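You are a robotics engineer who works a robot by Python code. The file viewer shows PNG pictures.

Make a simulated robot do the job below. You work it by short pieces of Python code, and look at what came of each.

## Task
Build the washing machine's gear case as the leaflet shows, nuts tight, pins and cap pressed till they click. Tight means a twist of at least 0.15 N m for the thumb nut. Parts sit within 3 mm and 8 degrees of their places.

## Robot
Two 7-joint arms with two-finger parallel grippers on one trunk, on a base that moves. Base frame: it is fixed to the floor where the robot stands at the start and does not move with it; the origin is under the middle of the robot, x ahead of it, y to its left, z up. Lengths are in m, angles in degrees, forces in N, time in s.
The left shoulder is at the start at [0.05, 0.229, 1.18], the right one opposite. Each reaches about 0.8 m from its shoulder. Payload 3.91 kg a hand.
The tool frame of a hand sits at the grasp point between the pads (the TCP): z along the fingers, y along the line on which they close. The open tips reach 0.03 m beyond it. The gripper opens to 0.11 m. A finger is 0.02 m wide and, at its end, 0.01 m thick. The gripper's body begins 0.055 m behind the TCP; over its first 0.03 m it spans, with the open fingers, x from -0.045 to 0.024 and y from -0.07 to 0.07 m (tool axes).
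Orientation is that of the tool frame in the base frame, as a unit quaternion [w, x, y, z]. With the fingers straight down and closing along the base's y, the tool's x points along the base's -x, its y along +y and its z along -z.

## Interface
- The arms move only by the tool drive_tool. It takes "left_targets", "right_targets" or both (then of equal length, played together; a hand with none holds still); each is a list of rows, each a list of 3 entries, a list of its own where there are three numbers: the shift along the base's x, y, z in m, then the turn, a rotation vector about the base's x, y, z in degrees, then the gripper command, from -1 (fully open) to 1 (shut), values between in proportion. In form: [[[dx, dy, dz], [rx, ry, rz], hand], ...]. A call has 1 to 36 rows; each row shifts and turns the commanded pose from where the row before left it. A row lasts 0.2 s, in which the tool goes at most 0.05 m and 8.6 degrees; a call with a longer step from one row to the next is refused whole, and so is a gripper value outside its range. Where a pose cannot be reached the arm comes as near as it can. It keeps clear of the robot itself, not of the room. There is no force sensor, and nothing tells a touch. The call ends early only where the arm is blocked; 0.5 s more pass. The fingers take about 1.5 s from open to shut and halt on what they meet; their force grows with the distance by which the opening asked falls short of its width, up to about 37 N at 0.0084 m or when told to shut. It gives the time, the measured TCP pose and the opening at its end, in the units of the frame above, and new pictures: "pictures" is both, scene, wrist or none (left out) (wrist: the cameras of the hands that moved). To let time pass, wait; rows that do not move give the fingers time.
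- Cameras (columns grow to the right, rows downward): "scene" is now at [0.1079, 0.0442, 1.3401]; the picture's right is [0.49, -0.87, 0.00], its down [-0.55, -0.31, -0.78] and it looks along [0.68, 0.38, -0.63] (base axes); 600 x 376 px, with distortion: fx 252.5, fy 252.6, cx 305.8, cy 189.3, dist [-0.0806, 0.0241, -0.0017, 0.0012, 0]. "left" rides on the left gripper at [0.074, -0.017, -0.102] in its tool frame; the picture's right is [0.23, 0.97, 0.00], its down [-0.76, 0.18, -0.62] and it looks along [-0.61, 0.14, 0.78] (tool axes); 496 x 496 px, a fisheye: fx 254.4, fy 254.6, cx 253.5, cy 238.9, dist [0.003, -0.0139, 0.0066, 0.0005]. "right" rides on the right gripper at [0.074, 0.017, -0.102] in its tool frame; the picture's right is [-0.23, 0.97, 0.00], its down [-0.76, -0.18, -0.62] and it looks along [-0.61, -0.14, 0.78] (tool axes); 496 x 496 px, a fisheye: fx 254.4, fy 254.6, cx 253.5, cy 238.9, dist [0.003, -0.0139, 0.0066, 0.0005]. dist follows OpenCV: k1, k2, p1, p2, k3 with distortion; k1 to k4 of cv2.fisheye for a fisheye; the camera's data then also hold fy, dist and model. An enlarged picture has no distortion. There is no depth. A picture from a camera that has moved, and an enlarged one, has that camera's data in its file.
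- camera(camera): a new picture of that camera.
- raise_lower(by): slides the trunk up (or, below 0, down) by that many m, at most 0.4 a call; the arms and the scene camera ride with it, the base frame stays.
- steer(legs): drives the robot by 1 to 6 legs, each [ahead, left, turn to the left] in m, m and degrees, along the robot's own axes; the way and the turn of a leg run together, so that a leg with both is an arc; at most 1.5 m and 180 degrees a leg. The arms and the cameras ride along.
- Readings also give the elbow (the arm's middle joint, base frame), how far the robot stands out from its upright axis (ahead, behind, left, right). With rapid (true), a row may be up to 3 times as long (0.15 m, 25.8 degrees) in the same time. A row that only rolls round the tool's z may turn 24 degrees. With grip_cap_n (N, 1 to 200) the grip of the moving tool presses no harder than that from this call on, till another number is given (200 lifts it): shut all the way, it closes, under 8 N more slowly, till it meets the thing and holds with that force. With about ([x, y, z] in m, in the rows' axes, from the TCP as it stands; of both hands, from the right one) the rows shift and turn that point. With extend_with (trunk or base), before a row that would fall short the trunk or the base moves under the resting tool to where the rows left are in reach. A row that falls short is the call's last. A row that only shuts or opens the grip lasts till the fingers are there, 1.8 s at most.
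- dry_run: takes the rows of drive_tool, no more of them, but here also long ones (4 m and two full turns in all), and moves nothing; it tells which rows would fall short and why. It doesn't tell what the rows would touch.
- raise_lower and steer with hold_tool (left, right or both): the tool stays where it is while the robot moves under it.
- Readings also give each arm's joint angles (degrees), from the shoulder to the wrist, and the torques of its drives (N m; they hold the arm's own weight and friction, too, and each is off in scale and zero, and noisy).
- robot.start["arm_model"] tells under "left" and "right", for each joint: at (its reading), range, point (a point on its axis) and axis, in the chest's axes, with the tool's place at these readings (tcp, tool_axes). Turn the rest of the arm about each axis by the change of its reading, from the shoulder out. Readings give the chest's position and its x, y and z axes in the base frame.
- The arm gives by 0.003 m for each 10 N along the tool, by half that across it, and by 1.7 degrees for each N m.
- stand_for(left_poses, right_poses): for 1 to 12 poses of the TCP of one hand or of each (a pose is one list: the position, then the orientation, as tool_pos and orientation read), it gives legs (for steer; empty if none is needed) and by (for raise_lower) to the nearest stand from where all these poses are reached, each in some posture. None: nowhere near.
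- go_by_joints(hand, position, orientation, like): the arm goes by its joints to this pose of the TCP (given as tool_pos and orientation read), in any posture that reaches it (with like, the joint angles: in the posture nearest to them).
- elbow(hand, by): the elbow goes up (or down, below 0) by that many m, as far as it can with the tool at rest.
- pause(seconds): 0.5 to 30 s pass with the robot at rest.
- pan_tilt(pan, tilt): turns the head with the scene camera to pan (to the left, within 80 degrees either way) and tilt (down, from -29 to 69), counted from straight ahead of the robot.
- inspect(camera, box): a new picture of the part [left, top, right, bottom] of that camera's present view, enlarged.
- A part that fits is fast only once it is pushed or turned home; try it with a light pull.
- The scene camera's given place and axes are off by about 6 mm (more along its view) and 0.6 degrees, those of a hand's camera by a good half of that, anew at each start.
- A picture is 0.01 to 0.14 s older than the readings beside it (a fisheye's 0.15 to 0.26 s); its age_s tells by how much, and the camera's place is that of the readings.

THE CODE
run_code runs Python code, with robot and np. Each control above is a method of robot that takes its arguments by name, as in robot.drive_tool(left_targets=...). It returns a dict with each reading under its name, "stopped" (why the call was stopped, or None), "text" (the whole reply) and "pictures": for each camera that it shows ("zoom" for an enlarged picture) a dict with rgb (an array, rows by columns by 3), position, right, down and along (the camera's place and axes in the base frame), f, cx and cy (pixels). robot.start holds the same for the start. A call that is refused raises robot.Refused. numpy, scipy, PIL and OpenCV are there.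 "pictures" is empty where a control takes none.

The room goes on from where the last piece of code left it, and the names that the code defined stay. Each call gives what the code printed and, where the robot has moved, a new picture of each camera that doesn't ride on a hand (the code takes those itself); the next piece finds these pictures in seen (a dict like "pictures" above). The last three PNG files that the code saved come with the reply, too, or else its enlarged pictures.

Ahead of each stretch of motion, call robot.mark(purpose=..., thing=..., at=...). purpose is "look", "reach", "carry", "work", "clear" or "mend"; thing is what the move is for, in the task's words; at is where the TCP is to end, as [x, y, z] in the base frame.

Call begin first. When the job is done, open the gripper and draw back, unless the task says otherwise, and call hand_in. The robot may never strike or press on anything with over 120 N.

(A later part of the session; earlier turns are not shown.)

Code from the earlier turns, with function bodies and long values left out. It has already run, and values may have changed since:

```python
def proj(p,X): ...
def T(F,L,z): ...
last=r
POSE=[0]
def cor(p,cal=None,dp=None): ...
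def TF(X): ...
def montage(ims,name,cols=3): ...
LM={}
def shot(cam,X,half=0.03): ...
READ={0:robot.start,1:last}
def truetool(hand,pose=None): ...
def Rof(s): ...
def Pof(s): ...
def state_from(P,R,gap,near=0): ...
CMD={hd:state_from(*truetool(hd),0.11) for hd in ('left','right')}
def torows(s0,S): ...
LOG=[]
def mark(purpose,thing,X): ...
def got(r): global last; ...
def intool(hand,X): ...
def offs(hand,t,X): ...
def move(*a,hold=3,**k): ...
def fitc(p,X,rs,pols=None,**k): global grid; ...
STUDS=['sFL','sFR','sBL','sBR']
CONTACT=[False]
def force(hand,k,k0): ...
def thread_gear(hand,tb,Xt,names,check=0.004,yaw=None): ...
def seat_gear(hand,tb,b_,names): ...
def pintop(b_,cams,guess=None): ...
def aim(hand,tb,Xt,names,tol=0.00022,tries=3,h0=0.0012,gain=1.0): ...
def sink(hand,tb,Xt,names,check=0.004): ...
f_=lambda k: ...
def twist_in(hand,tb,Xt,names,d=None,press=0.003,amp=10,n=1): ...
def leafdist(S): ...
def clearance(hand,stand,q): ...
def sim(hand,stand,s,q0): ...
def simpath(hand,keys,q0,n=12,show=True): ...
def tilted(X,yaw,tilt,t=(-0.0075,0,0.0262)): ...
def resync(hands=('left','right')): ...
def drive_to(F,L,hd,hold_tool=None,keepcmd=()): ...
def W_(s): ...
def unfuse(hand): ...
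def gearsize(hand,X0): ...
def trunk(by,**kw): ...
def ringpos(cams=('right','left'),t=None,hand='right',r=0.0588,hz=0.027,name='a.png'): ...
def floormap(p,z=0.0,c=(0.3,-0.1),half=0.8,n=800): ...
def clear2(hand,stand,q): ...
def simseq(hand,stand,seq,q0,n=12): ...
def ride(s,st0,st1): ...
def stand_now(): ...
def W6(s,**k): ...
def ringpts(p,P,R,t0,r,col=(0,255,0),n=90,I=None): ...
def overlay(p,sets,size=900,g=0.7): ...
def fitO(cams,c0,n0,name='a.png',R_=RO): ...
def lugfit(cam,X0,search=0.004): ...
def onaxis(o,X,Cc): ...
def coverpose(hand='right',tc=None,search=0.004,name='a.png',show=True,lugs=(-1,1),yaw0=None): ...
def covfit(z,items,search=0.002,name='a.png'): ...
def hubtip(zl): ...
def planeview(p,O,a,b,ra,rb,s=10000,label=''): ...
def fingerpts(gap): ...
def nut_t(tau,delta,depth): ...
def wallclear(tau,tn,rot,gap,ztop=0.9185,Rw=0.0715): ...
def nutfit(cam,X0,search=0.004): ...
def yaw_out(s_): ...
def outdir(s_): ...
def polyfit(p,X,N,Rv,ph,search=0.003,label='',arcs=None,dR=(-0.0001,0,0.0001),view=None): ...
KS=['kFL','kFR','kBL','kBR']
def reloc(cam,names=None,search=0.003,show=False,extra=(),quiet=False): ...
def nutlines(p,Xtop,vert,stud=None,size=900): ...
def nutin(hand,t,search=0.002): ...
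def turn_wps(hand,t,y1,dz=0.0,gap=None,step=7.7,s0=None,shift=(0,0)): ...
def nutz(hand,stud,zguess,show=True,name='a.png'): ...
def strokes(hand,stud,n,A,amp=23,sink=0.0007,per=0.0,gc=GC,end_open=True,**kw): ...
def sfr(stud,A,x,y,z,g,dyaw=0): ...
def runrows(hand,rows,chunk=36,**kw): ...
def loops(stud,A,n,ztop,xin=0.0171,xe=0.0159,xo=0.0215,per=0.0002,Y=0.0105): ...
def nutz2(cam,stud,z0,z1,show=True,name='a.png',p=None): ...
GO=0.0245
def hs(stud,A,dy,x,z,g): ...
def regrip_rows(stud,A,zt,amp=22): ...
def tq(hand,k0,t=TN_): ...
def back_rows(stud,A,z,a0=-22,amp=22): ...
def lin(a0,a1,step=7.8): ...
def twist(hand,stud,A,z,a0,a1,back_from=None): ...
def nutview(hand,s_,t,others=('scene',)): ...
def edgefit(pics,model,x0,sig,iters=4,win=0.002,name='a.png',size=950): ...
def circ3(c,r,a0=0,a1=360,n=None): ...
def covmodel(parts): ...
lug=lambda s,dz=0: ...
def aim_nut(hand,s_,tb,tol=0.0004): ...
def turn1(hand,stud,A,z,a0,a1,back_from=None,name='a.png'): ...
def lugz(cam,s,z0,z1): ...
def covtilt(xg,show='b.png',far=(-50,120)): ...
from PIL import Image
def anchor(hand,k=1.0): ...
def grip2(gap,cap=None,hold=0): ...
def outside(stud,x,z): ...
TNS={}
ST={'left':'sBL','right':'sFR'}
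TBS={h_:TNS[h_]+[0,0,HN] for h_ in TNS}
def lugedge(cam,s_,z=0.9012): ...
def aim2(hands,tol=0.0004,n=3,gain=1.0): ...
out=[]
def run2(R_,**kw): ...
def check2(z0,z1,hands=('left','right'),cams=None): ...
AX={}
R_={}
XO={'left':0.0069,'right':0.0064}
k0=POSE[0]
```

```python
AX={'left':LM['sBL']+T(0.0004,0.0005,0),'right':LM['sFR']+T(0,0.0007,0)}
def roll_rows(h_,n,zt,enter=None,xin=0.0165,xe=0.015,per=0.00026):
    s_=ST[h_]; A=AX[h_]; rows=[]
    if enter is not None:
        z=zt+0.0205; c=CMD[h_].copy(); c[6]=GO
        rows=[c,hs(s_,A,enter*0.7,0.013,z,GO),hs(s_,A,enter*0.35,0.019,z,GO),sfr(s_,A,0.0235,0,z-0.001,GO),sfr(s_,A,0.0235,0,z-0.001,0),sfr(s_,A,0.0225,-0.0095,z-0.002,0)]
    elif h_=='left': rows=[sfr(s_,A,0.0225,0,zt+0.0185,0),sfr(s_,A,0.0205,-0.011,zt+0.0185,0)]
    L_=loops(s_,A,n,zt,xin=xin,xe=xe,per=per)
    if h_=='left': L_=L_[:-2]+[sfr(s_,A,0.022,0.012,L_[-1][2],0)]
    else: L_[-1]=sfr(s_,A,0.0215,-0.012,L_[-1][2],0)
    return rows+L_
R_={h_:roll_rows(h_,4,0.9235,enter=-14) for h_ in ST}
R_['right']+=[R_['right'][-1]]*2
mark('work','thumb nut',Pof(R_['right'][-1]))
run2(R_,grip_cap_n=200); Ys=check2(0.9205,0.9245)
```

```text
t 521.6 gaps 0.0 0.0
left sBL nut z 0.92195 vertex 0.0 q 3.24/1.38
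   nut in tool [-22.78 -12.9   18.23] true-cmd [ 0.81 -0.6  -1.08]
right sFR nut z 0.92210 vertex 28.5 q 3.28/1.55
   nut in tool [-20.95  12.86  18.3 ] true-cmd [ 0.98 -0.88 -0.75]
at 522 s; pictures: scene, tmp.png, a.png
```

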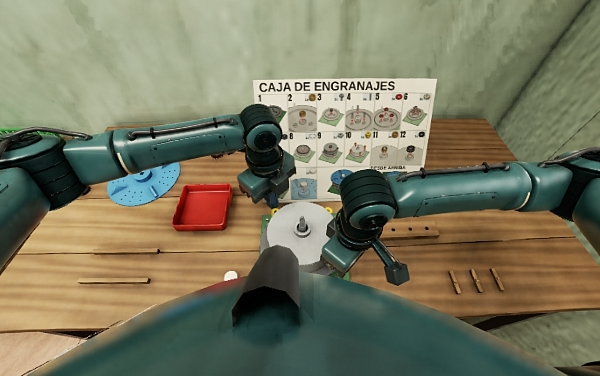

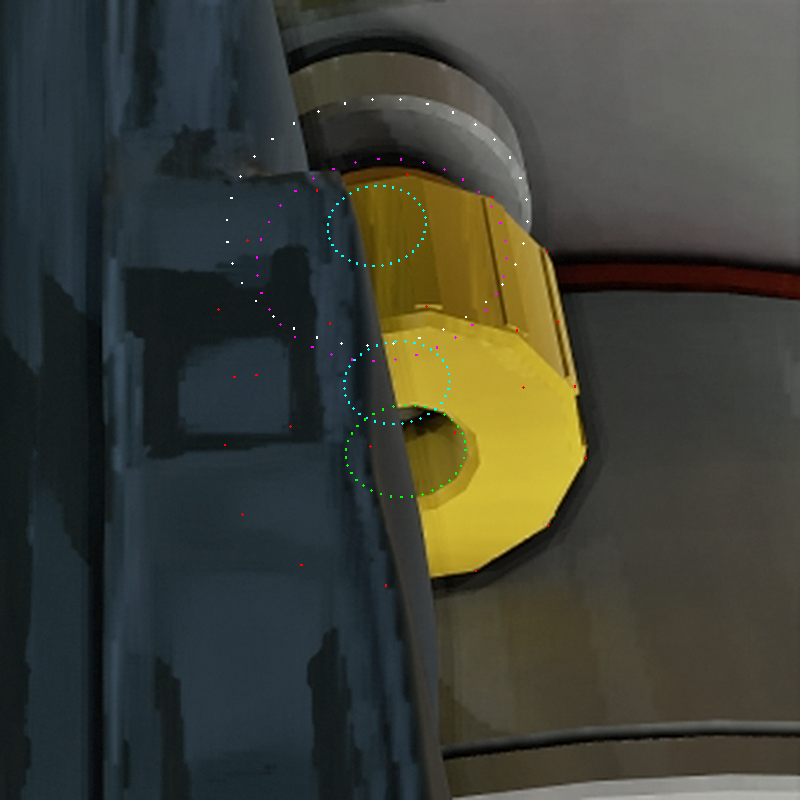

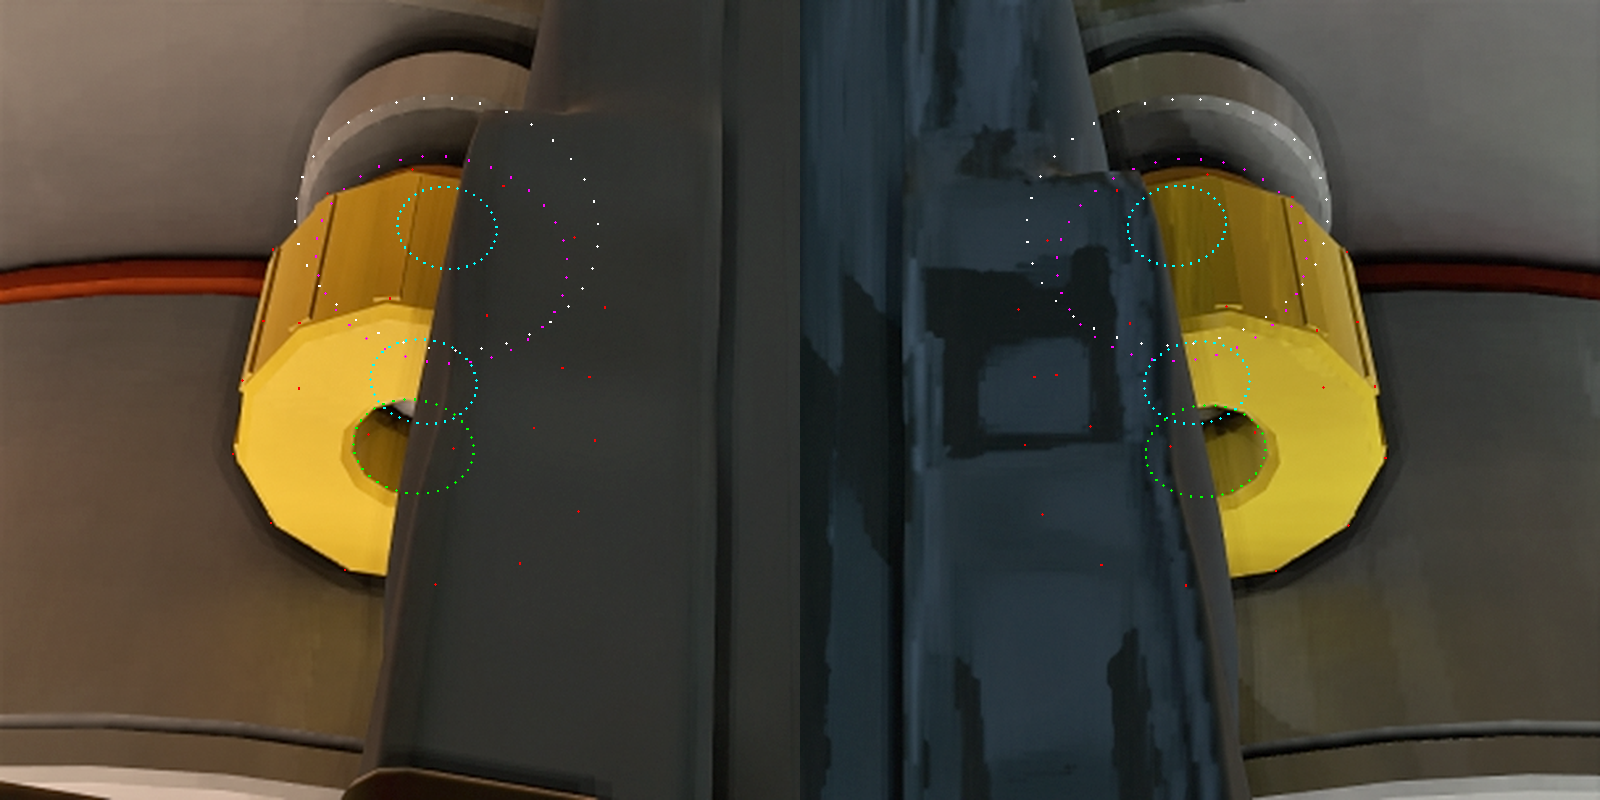

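```python
def reaim(h_,k=0.5):
    e=truetool(h_)[0]-Pof(CMD[h_]); want=LM[ST[h_]]-e; AX[h_]=AX[h_]+k*(want-AX[h_]); return e
for h_ in ST: reaim(h_)
R_={h_:roll_rows(h_,5,0.9226,per=0.00029) for h_ in ST}
run2(R_)
print([len(v) for v in R_.values()]); Ys=check2(0.919,0.923)
```

```text
t 529.0 gaps 0.0 0.0
[36, 36]
left sBL nut z 0.92045 vertex 13.5 q 2.47/1.30
   nut in tool [-19.93 -10.66  18.63] true-cmd [-2.15 -1.05 -0.93]
right sFR nut z 0.92165 vertex 16.5 q 1.62/1.34
   nut in tool [-22.23   9.53  17.48] true-cmd [-1.77  0.52 -0.77]
at 529 s; pictures: scene, tmp.png, a.png
```

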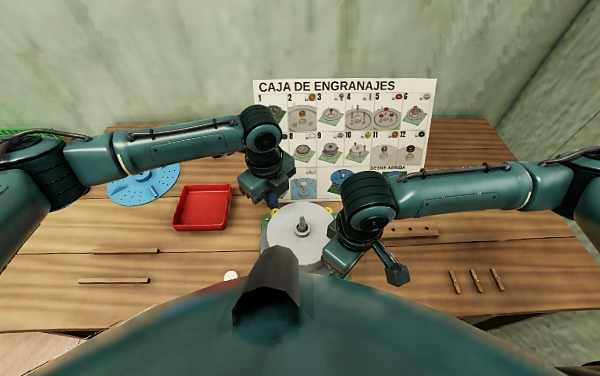

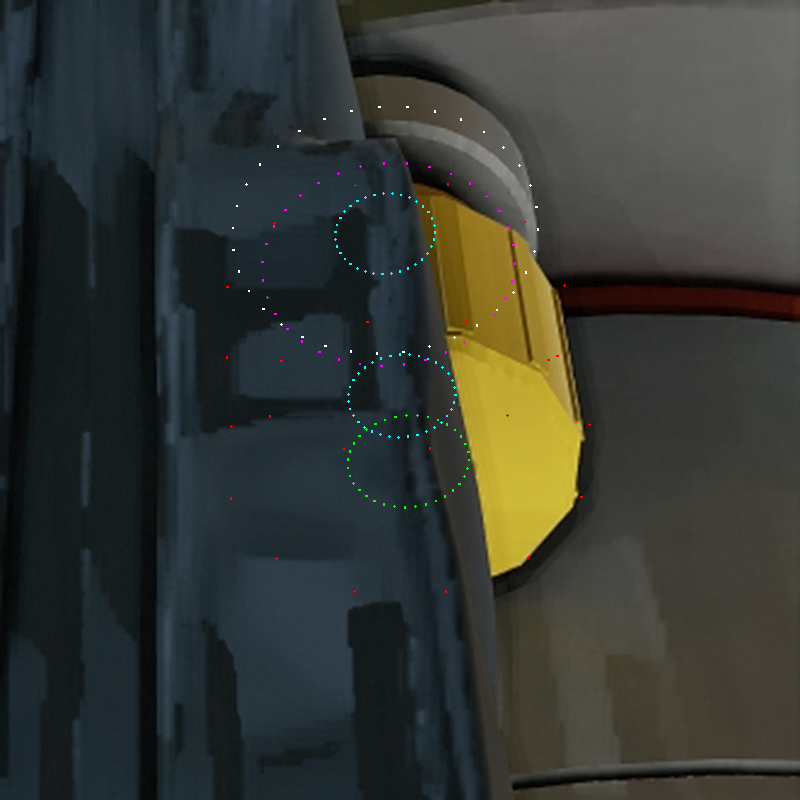

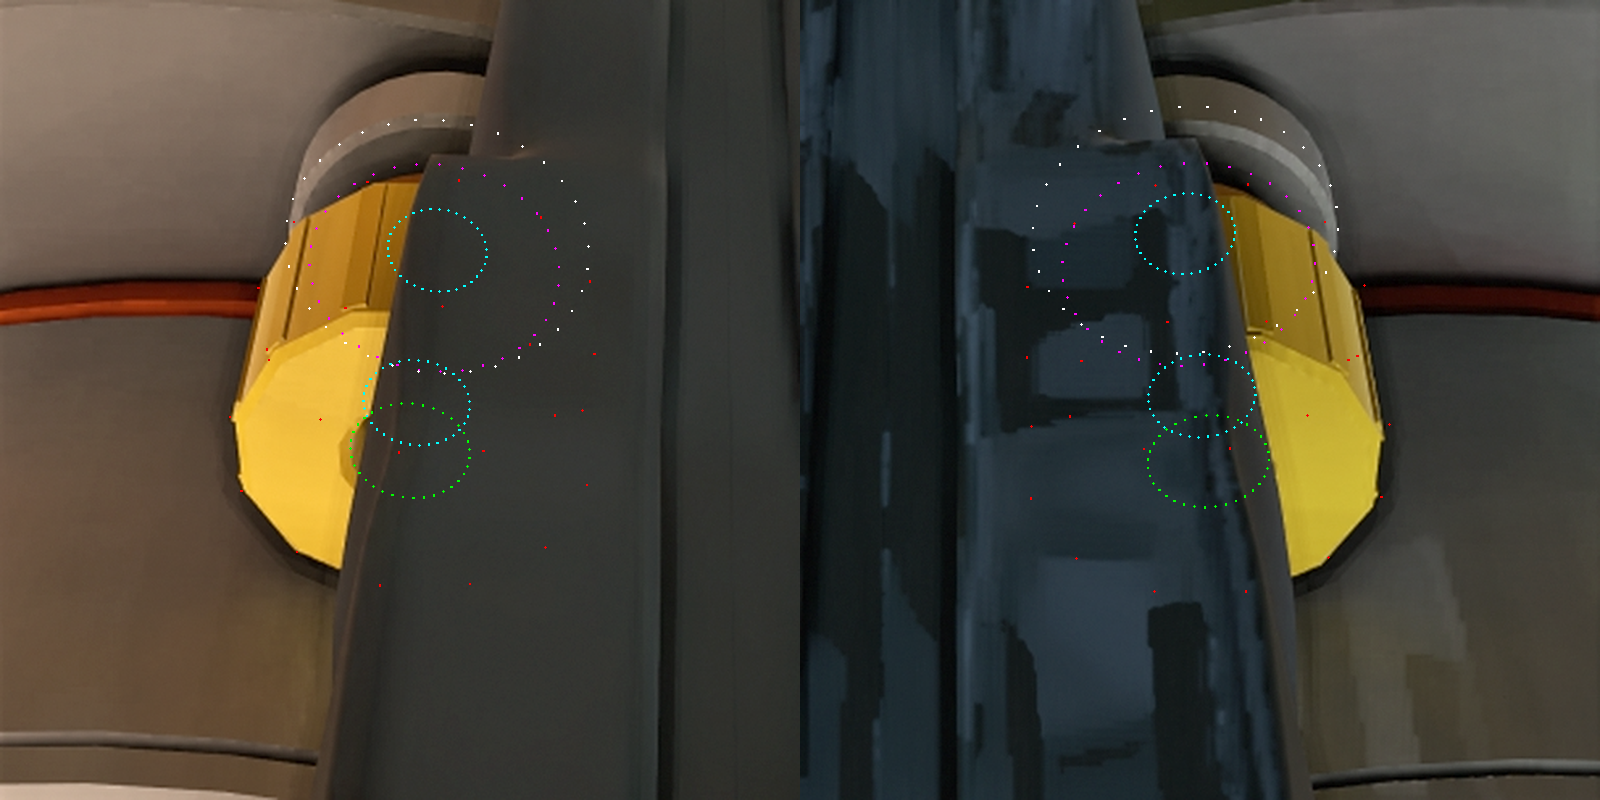

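```python
def fresh():
    k=POSE[0]; POSE[0]+=1; READ[POSE[0]]=READ[k]
fresh(); 
for h_ in ST: reloc(h_,names=KS)
Ys=check2(0.919,0.923); print(LOG[-1])
```

```text
left [('kFL', 0.05), ('kBL', 0.06), ('kBR', 0.03)] dp [-1.5 -0.4 -0.1] [-0.01 -0.05 -0.1 ]
right [('kFR', 0.02)] dp [-2.3  2.5 -0.1] [0.04 0.09 0.03]
left sBL nut z 0.92050 vertex 13.5 q 2.44/1.29
   nut in tool [-19.92 -10.66  18.59] true-cmd [-2.16 -1.06 -0.92]
right sFR nut z 0.92065 vertex 13.5 q 2.08/1.29
   nut in tool [-23.12   9.2   18.02] true-cmd [-2.61  0.15 -1.21]
time_s: 529.0
left_tool_pos: [0.6109, 0.5056, 0.9394]
left_orientation: [0.0, 0.841, 0.542, -0.002]
left_finger_gap: 0.0
left_joint angles: [72.0, 21.8, -89.0, 93.0, 73.1, -85.3, -64.2]
left_joint torques: [13.38, -1.21, 7.02, 0.25, 0.06, 0.04, -0.01]
left_elbow: [0.4029, 0.7241, 1.1591]
right_tool_pos: [0.5274, 0.3167, 0.9393]
right_orientation: [0.002, -0.542, 0.84, -0.003]
right_finger_gap: 0.0
right_joint angles: [66.3, 36.4, -93.0, 128.4, 64.3, -88.9, 48.7]
right_joint torques: [9.72, -0.24, 4.57, 1.63, -0.05, -0.06, -0.16]
right_elbow: [0.6323, 0.0352, 1.1434]
left joints allow a turn about the tool's z of: [110.0, -250.0]
right joints allow a turn about the tool's z of: [140.0, -230.0]
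trunk travel left (down, up): [-0.471, 0.032]
robot x, y, heading: [0.2168, 0.2986, 21.6]
stands out: [0.505, 0.295, 0.382, 0.455]
chest position: [0.219, 0.2996, 1.2505]
chest axes: [[0.93, 0.3675, -0.0001], [-0.3675, 0.93, 0.0], [0.0001, 0.0001, 1.0]]
head pan, tilt: [-2.9, 52.0]
at 529 s; pictures: tmp.png, a.png
```

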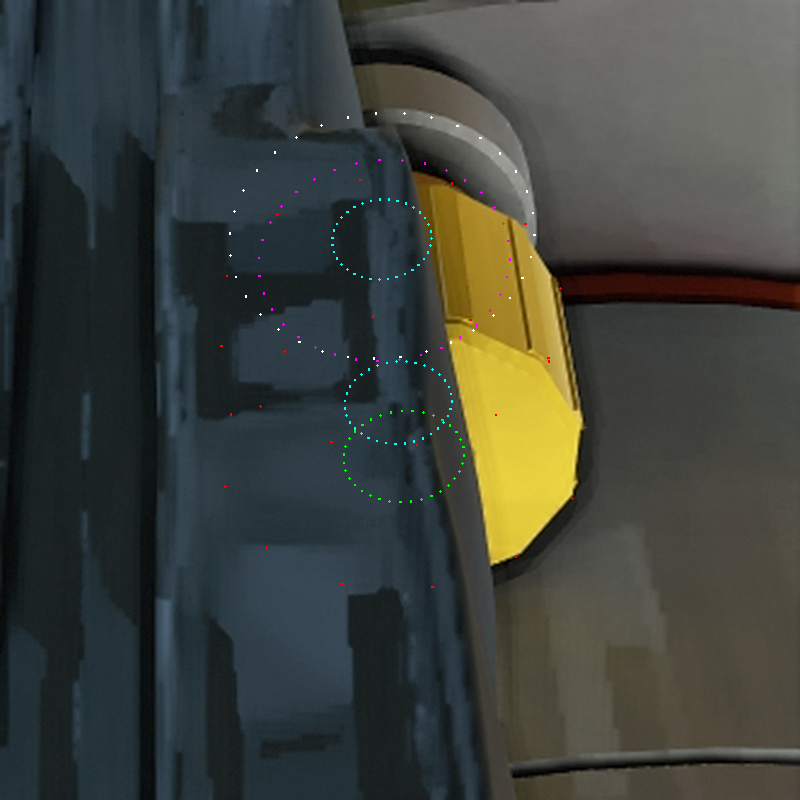

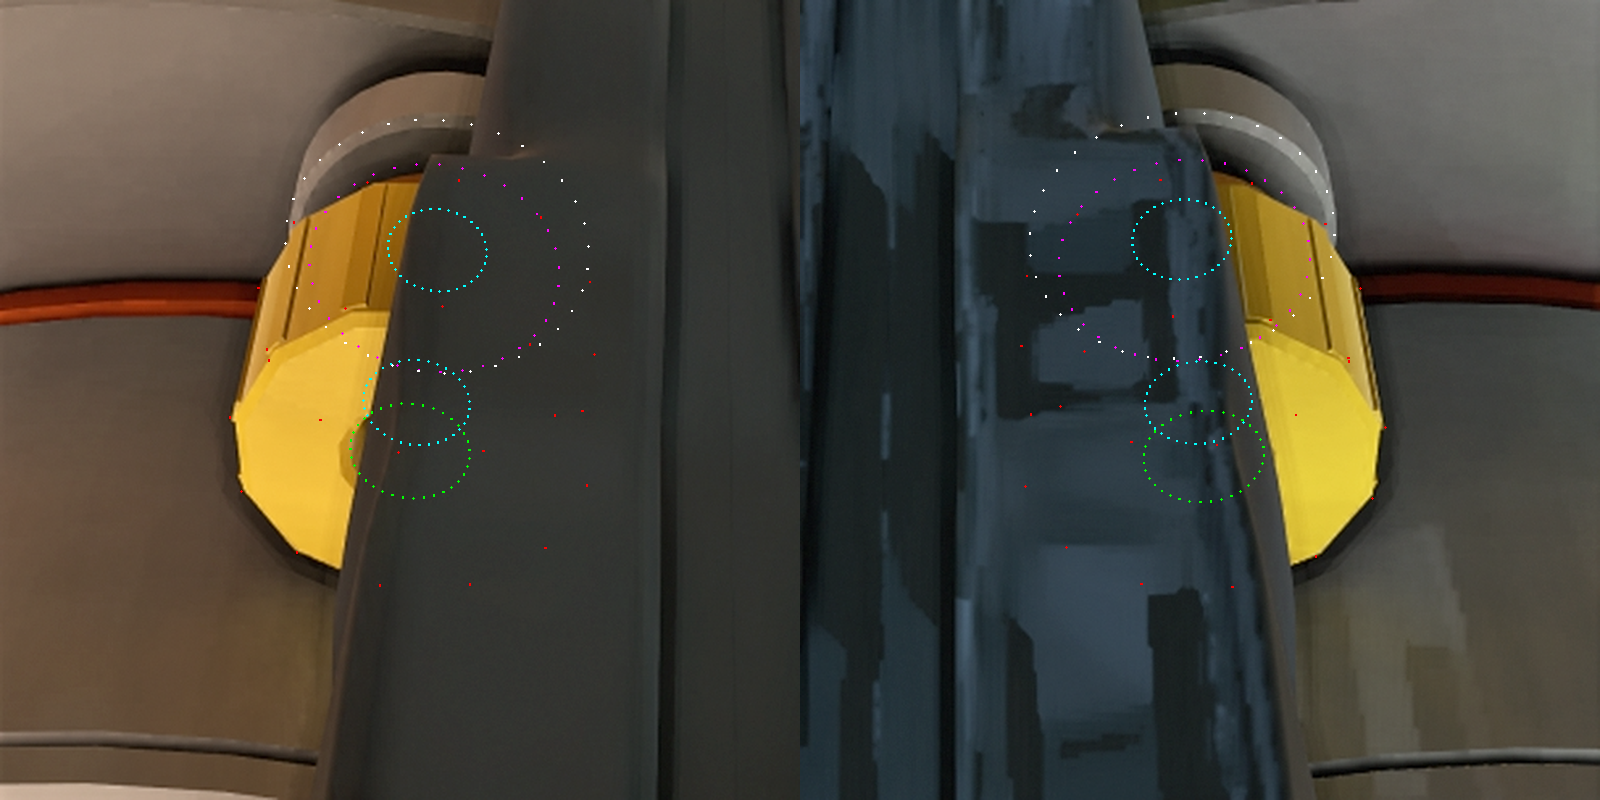

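```python
for h_ in ST: reaim(h_,0.6)
R_={h_:roll_rows(h_,4,0.9214,per=0.00029) for h_ in ST}
R_['right']+=[R_['right'][-1]]*4
run2(R_); Ys=check2(0.918,0.9215)
```

```text
t 535.5 gaps 0.0 0.0
left sBL nut z 0.92000 vertex 3.0 q 3.64/1.50
   nut in tool [-23.64 -13.86  19.72] true-cmd [ 1.3  -1.04  0.63]
right sFR nut z 0.91985 vertex 21.0 q 2.89/1.58
   nut in tool [-19.54  11.49  18.51] true-cmd [-0.35  1.58 -0.59]
at 536 s; pictures: scene, tmp.png, a.png
```

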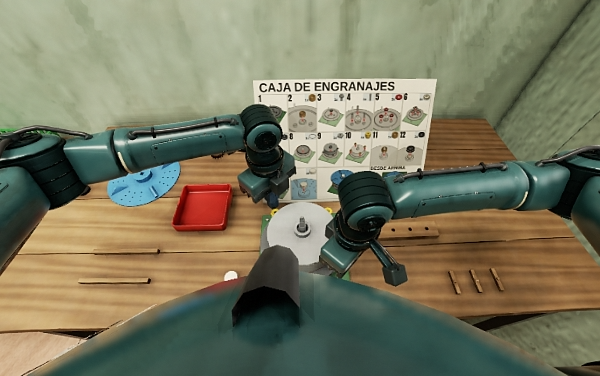

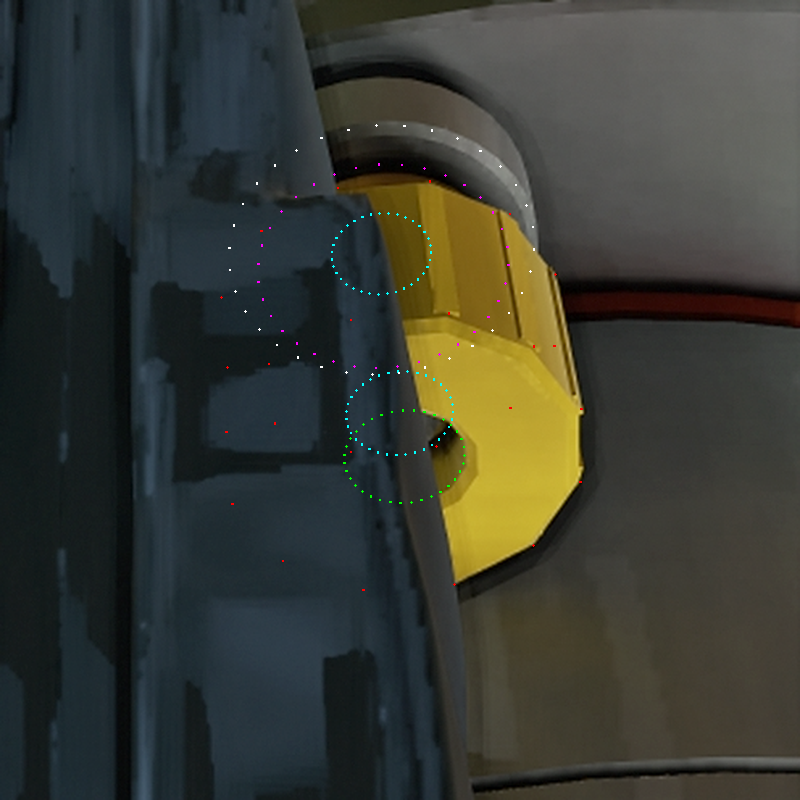

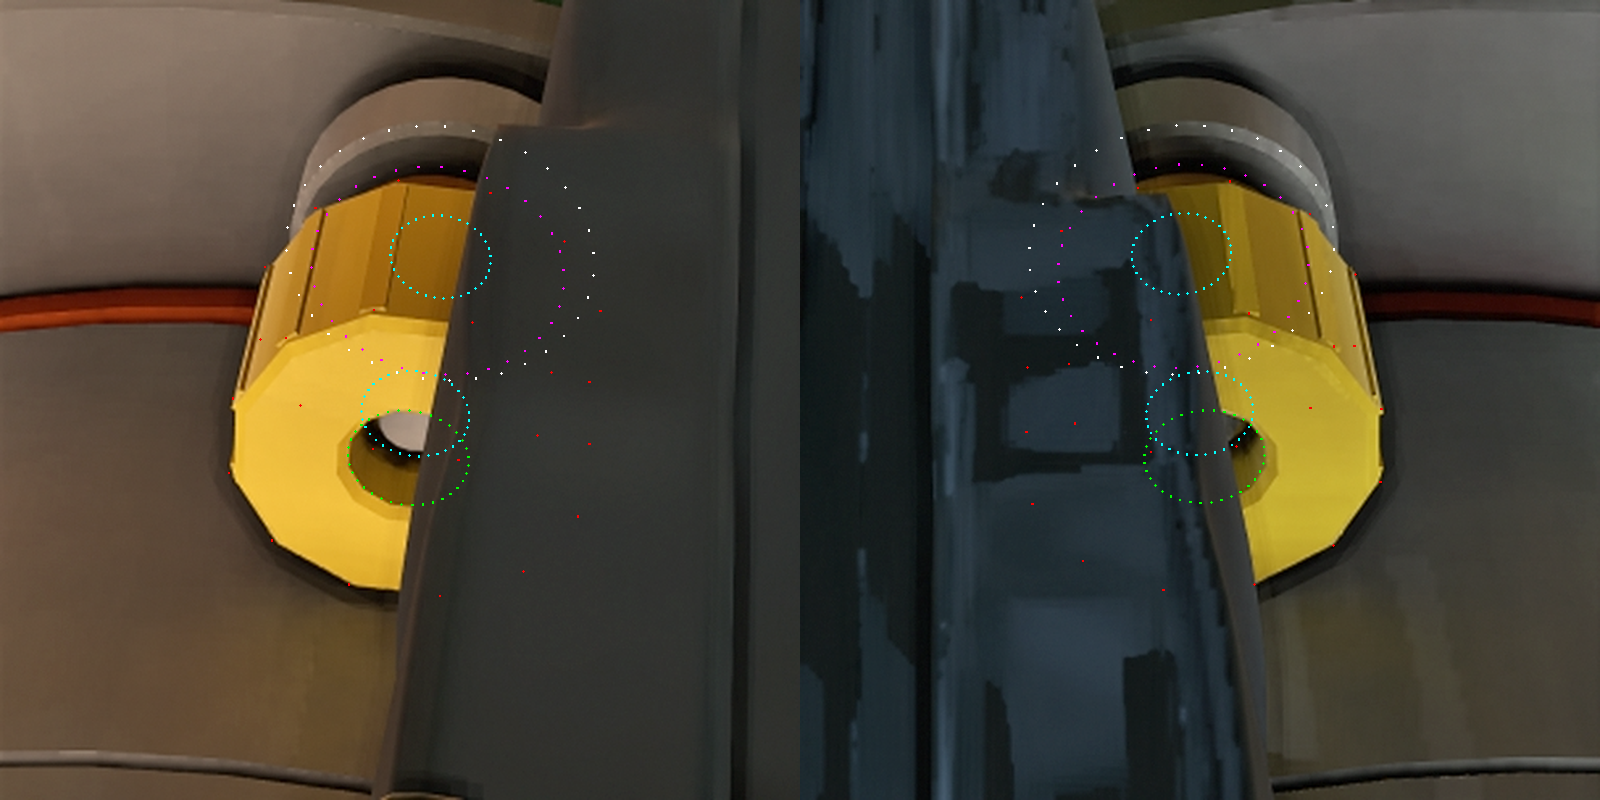

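```python
for h_ in ST: reaim(h_,0.6); print(h_,(TF(AX[h_]-LM[ST[h_]])*1000).round(2))
R_={h_:roll_rows(h_,3,0.9202,per=0.00025,xin=0.0163,xe=0.0148) for h_ in ST}
R_['right']+=[R_['right'][-1]]*4
run2(R_); Ys=check2(0.918,0.9215)
```

```text
left [-0.29  0.97 -0.07]
right [ 0.76 -0.86  0.71]
t 540.6 gaps 0.0 0.0
left sBL nut z 0.91935 vertex 16.5 q 3.51/1.49
   nut in tool [-22.58 -13.24  19.68] true-cmd [ 1.6  -1.45  0.79]
right sFR nut z 0.91905 vertex 12.0 q 3.12/1.55
   nut in tool [-21.64  11.81  19.31] true-cmd [-1.03  0.96  0.23]
at 541 s; pictures: scene, tmp.png, a.png
```

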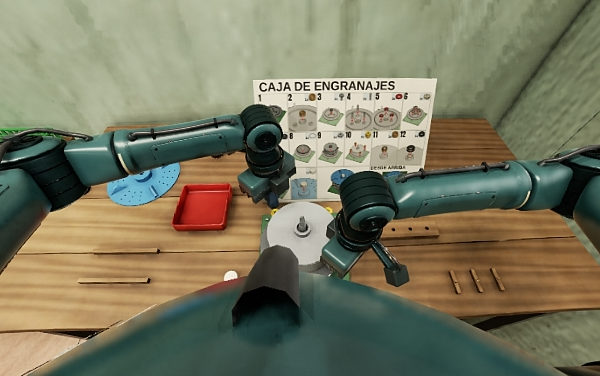

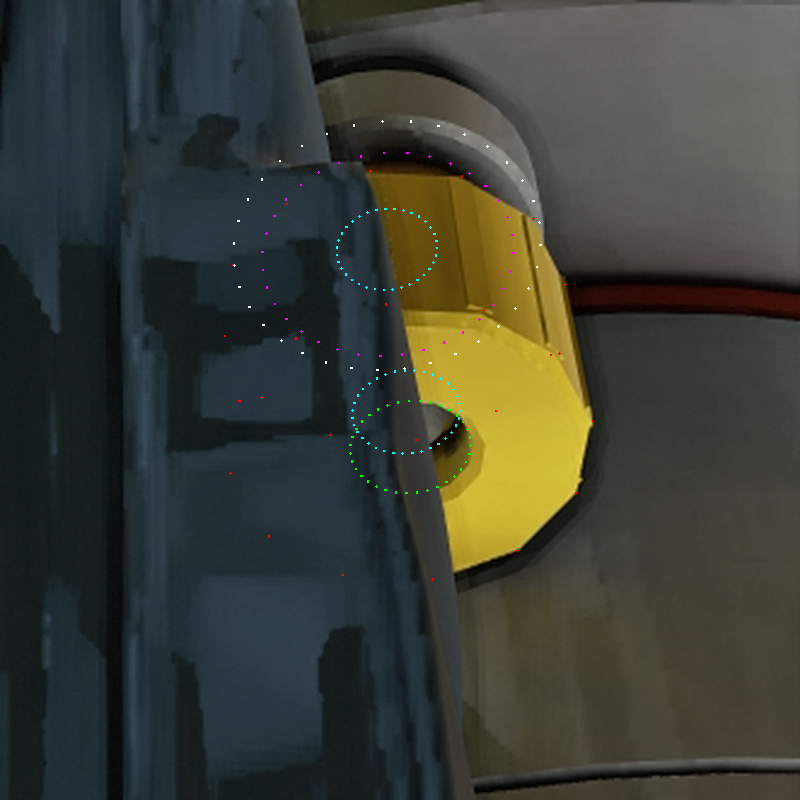

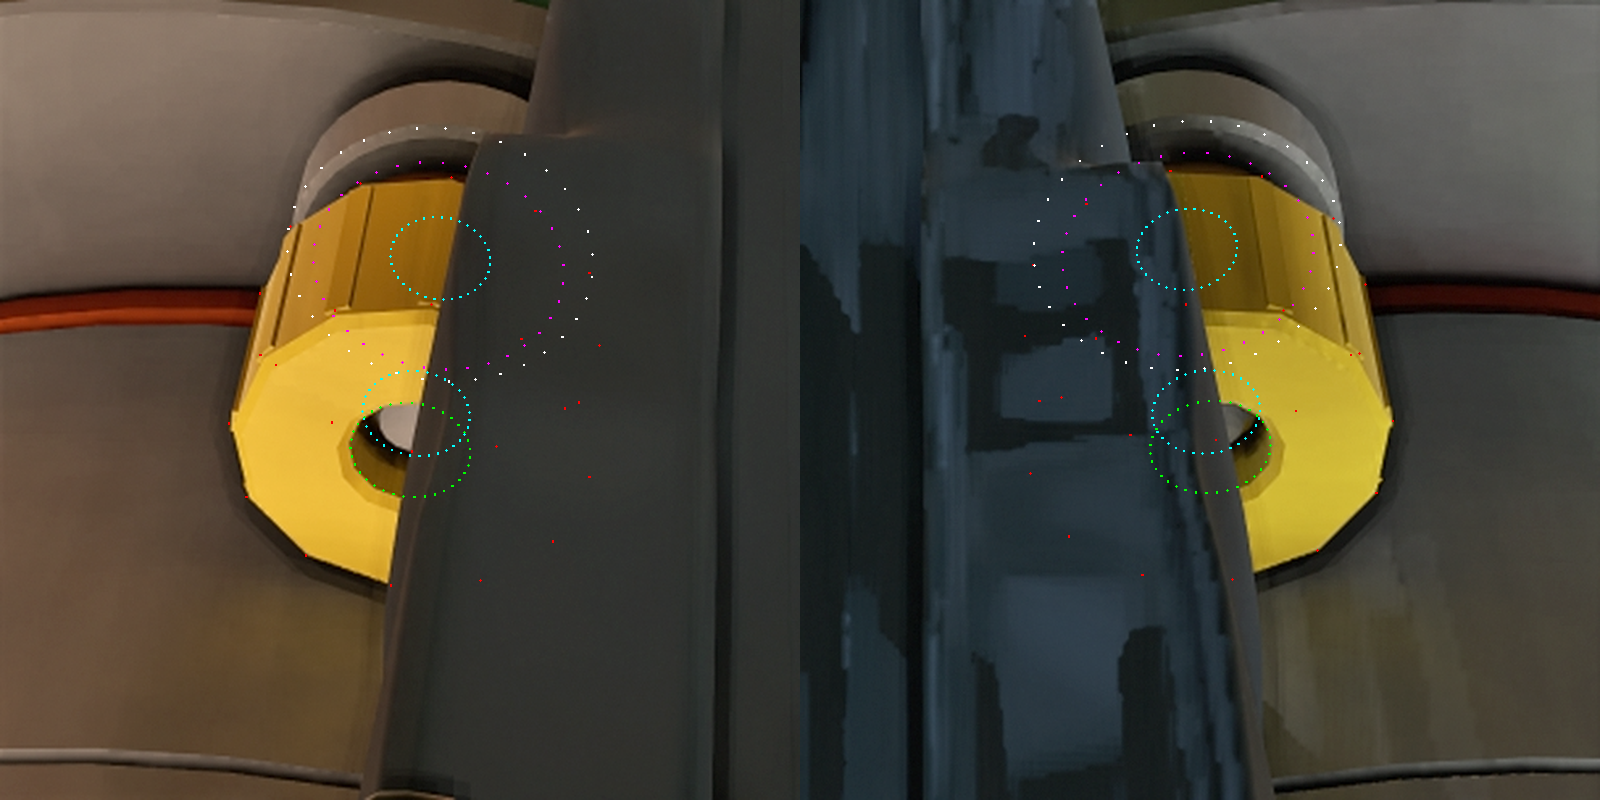

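```python
reloc('scene')
SC=np.mean([LM[k] for k in STUDS],axis=0)
p=shot('scene',np.r_[SC[:2],0.965],0.04); q=cor(p)
Xh0=np.r_[SC[:2],0.9511]; Xh,rr,ov=fitc(p,Xh0,[0.0118,0.0165],[0,0],search=0.002,win=0.0004); print('hub',(TF(Xh-Xh0)*1000).round(2),rr)
Xt0=np.r_[SC[:2],0.9911]; Xt,rr2,ov2=fitc(p,Xt0,[0.0024],[0],search=0.003); print('tip',(TF(Xt-Xt0)*1000).round(2),rr2)
sets=[(proj(q,circ3(Xh,r_,0,360,50)[0]),(255,0,0)) for r_ in rr]+[(proj(q,circ3(Xt,rr2[0],0,360,16)[0]),(0,255,0))]+[(proj(q,circ3(np.r_[Xt[:2],z],0.007,0,360,40)[0]),(0,255,255)) for z in (0.963,0.9511)]
montage([overlay(p,sets,1000,0.9)],'a.png',1)
for h_,s_ in ST.items(): lugedge(h_,s_)
```

```text
scene [('kBL', 0.0)] dp [-0.  0. -0.] [-0.  0.  0.]
hub [ 0.08 -0.07  0.  ] [0.0118 0.0171]
tip [-0.6   0.24  0.  ] [0.0026]
left sBL lug radial 0.81 tang 0.33 rms 0.03
right sFR lug radial 0.94 tang -0.07 rms 0.05
at 541 s; pictures: a.png
```

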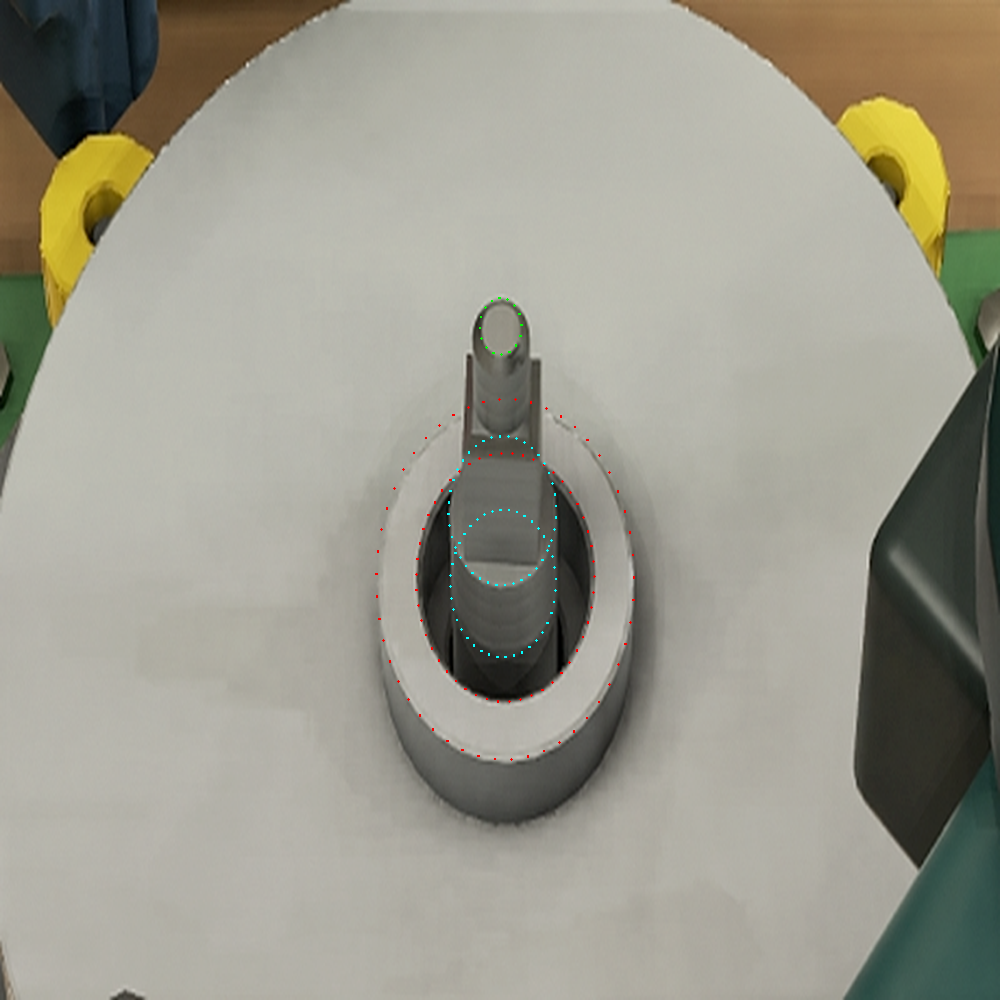

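```python
for h_ in ST: reaim(h_,0.85)
ZT=0.9191+0.0205-0.0003
A0_={'left':17,'right':13}
R_={}
for h_,s_ in ST.items():
    A=AX[h_]; a=A0_[h_]; y0=0.004 if h_=='left' else -0.005
    R_[h_]=[sfr(s_,A,0.0235,y0,ZT-0.001,0),sfr(s_,A,0.0235,0,ZT,GO,2),hs(s_,A,a*0.35,0.0215,ZT,GO),hs(s_,A,a*0.55,0.016,ZT,GO),hs(s_,A,a*0.8,0.0105,ZT,GO)]+[hs(s_,A,a,0.0068,ZT,GO)]*4
mark('work','thumb nut',Pof(R_['right'][-1]))
run2(R_); Ys=check2(0.918,0.9205)
```

```text
t 542.5 gaps 0.0251 0.0249
left sBL nut z 0.91935 vertex 16.5 q 3.88/2.50
   nut in tool [-6.8   0.53 19.86] true-cmd [ 0.95 -1.14 -0.08]
right sFR nut z 0.91910 vertex 12.0 q 5.54/2.92
   nut in tool [-7.3   0.02 19.47] true-cmd [-1.3   0.59 -0.72]
at 543 s; pictures: scene, tmp.png, a.png
```

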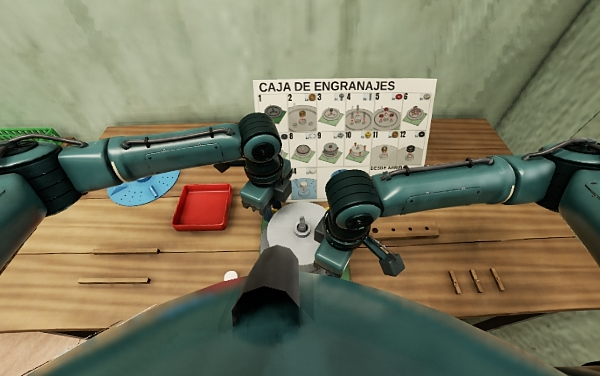

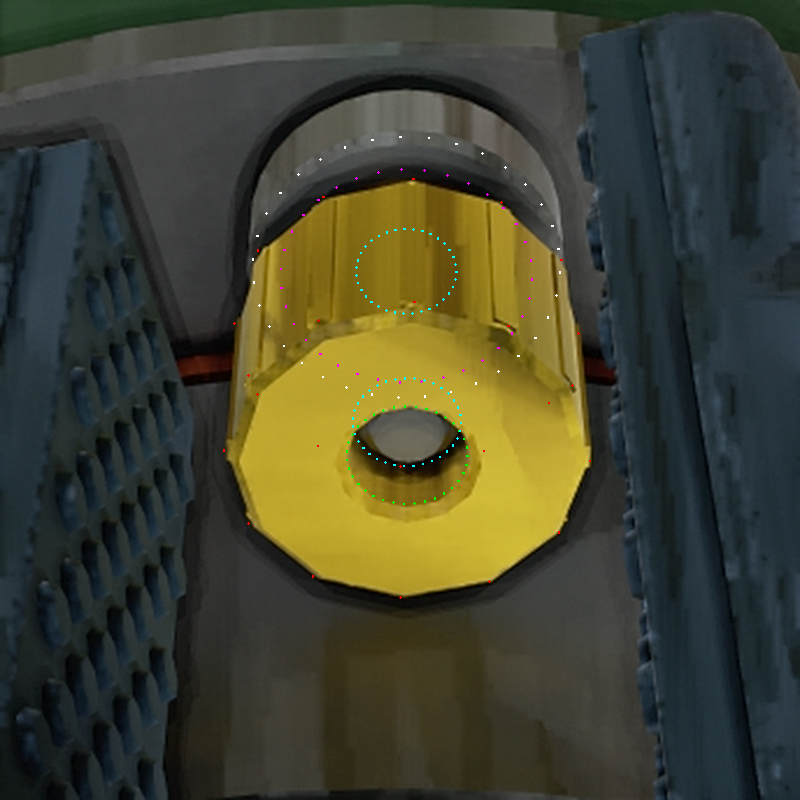

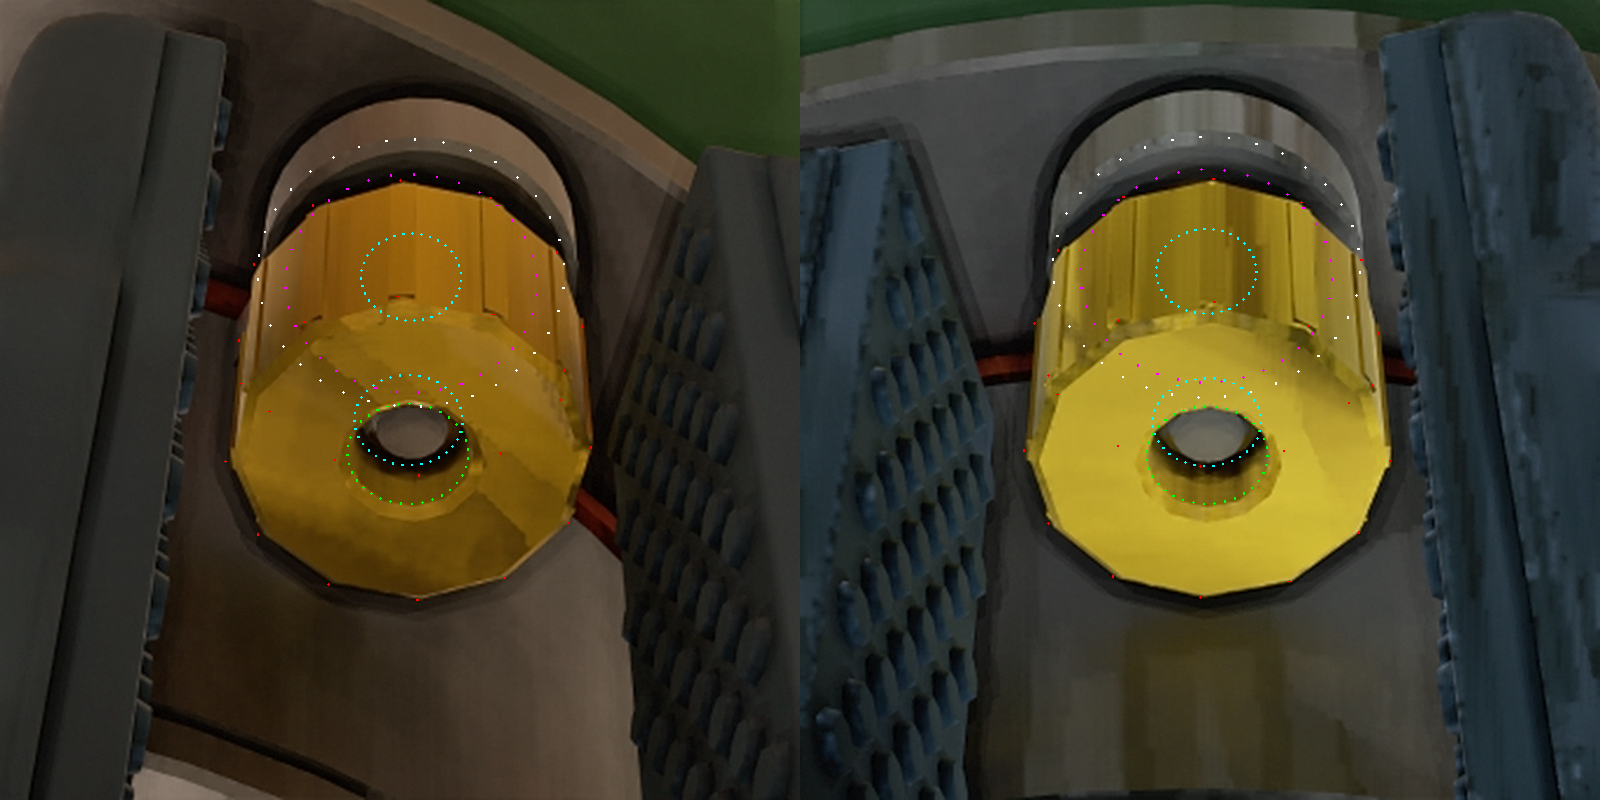

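```python
AN={'left':17,'right':13}   # present swing of each hand
HIST={}
def phase(h_,p=None):
    """height and fine phase of the nut at this hand"""
    import io,contextlib
    b=io.StringIO()
    with contextlib.redirect_stdout(b): Y=nutz2(h_,ST[h_],0.9175,0.9205,name='tmp.png')
    t=b.getvalue().split(); return Y,float(t[t.index('vertex')+1]),np.array(Image.open('tmp.png'))
def stroke2(a0,a1,closed=False,hold=3,z=None):
    R_={}; z=ZT if z is None else z
    m1=max(int(np.ceil(abs(a0[h_]-AN[h_])/8.4-1e-6)) for h_ in a0); m2=max(int(np.ceil(abs(a0[h_]-a1[h_])/8.1-1e-6)) for h_ in a0)
    for h_ in a0:
        s_=ST[h_]; A=AX[h_]; rows=[]
        if CMD[h_][6]<0.02: c=CMD[h_].copy(); c[6]=GO; rows+=[c]
        if m1: rows+=[hs(s_,A,AN[h_]+(a0[h_]-AN[h_])*k/m1,0.0068,z,GO) for k in range(1,m1+1)]; rows+=[rows[-1]]
        c=(rows[-1] if rows else CMD[h_]).copy(); c[6]=0.009; rows+=[c]
        rows+=[hs(s_,A,a0[h_]+(a1[h_]-a0[h_])*k/m2,0.0068,z,0.009) for k in range(1,m2+1)]; rows+=[rows[-1]]*hold; R_[h_]=rows; AN[h_]=a1[h_]
    run2(R_,grip_cap_n=200); out=[]
    for h_ in a0:
        reloc(h_,names=KS,quiet=True); Y,ph,im=phase(h_); out.append(im); old=HIST.get(ST[h_],[(None,ph)])[-1][1]; HIST.setdefault(ST[h_],[]).append((Y[2],ph))
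        print(h_,ST[h_],'z %.5f phase %.1f turned %.1f of %.0f'%(Y[2],ph,(old-ph+3)%30-3,a0[h_]-a1[h_]),'in tool',(intool(h_,Y)*1000).round(2),'lag %.2f'%((state_from(*truetool(h_),0)[3]-CMD[h_][3]+180)%360-180),'tq7 %.2f'%last[h_+'_joint torques'][6])
    montage(out,'a.png',2)
HIST={'sBL':[(0.91935,16.5)],'sFR':[(0.9191,12.0)]}
print([last[h_+'_joint torques'][6] for h_ in ST],[round((state_from(*truetool(h_),0)[3]-CMD[h_][3]+180)%360-180,2) for h_ in ST])
stroke2({'left':17,'right':13},{'left':-7,'right':-11})
```

```text
[-0.04, -0.12] [np.float64(-0.34), np.float64(-0.04)]
t 544.7 gaps 0.0174 0.0177
left sBL z 0.91935 phase 24.0 turned 22.5 of 24 in tool [-7.27 -0.1  20.  ] lag -0.11 tq7 0.09
right sFR z 0.91920 phase 15.0 turned -3.0 of 24 in tool [-7.48 -0.05 19.48] lag 0.24 tq7 -0.05
at 545 s; pictures: scene, tmp.png, a.png
```

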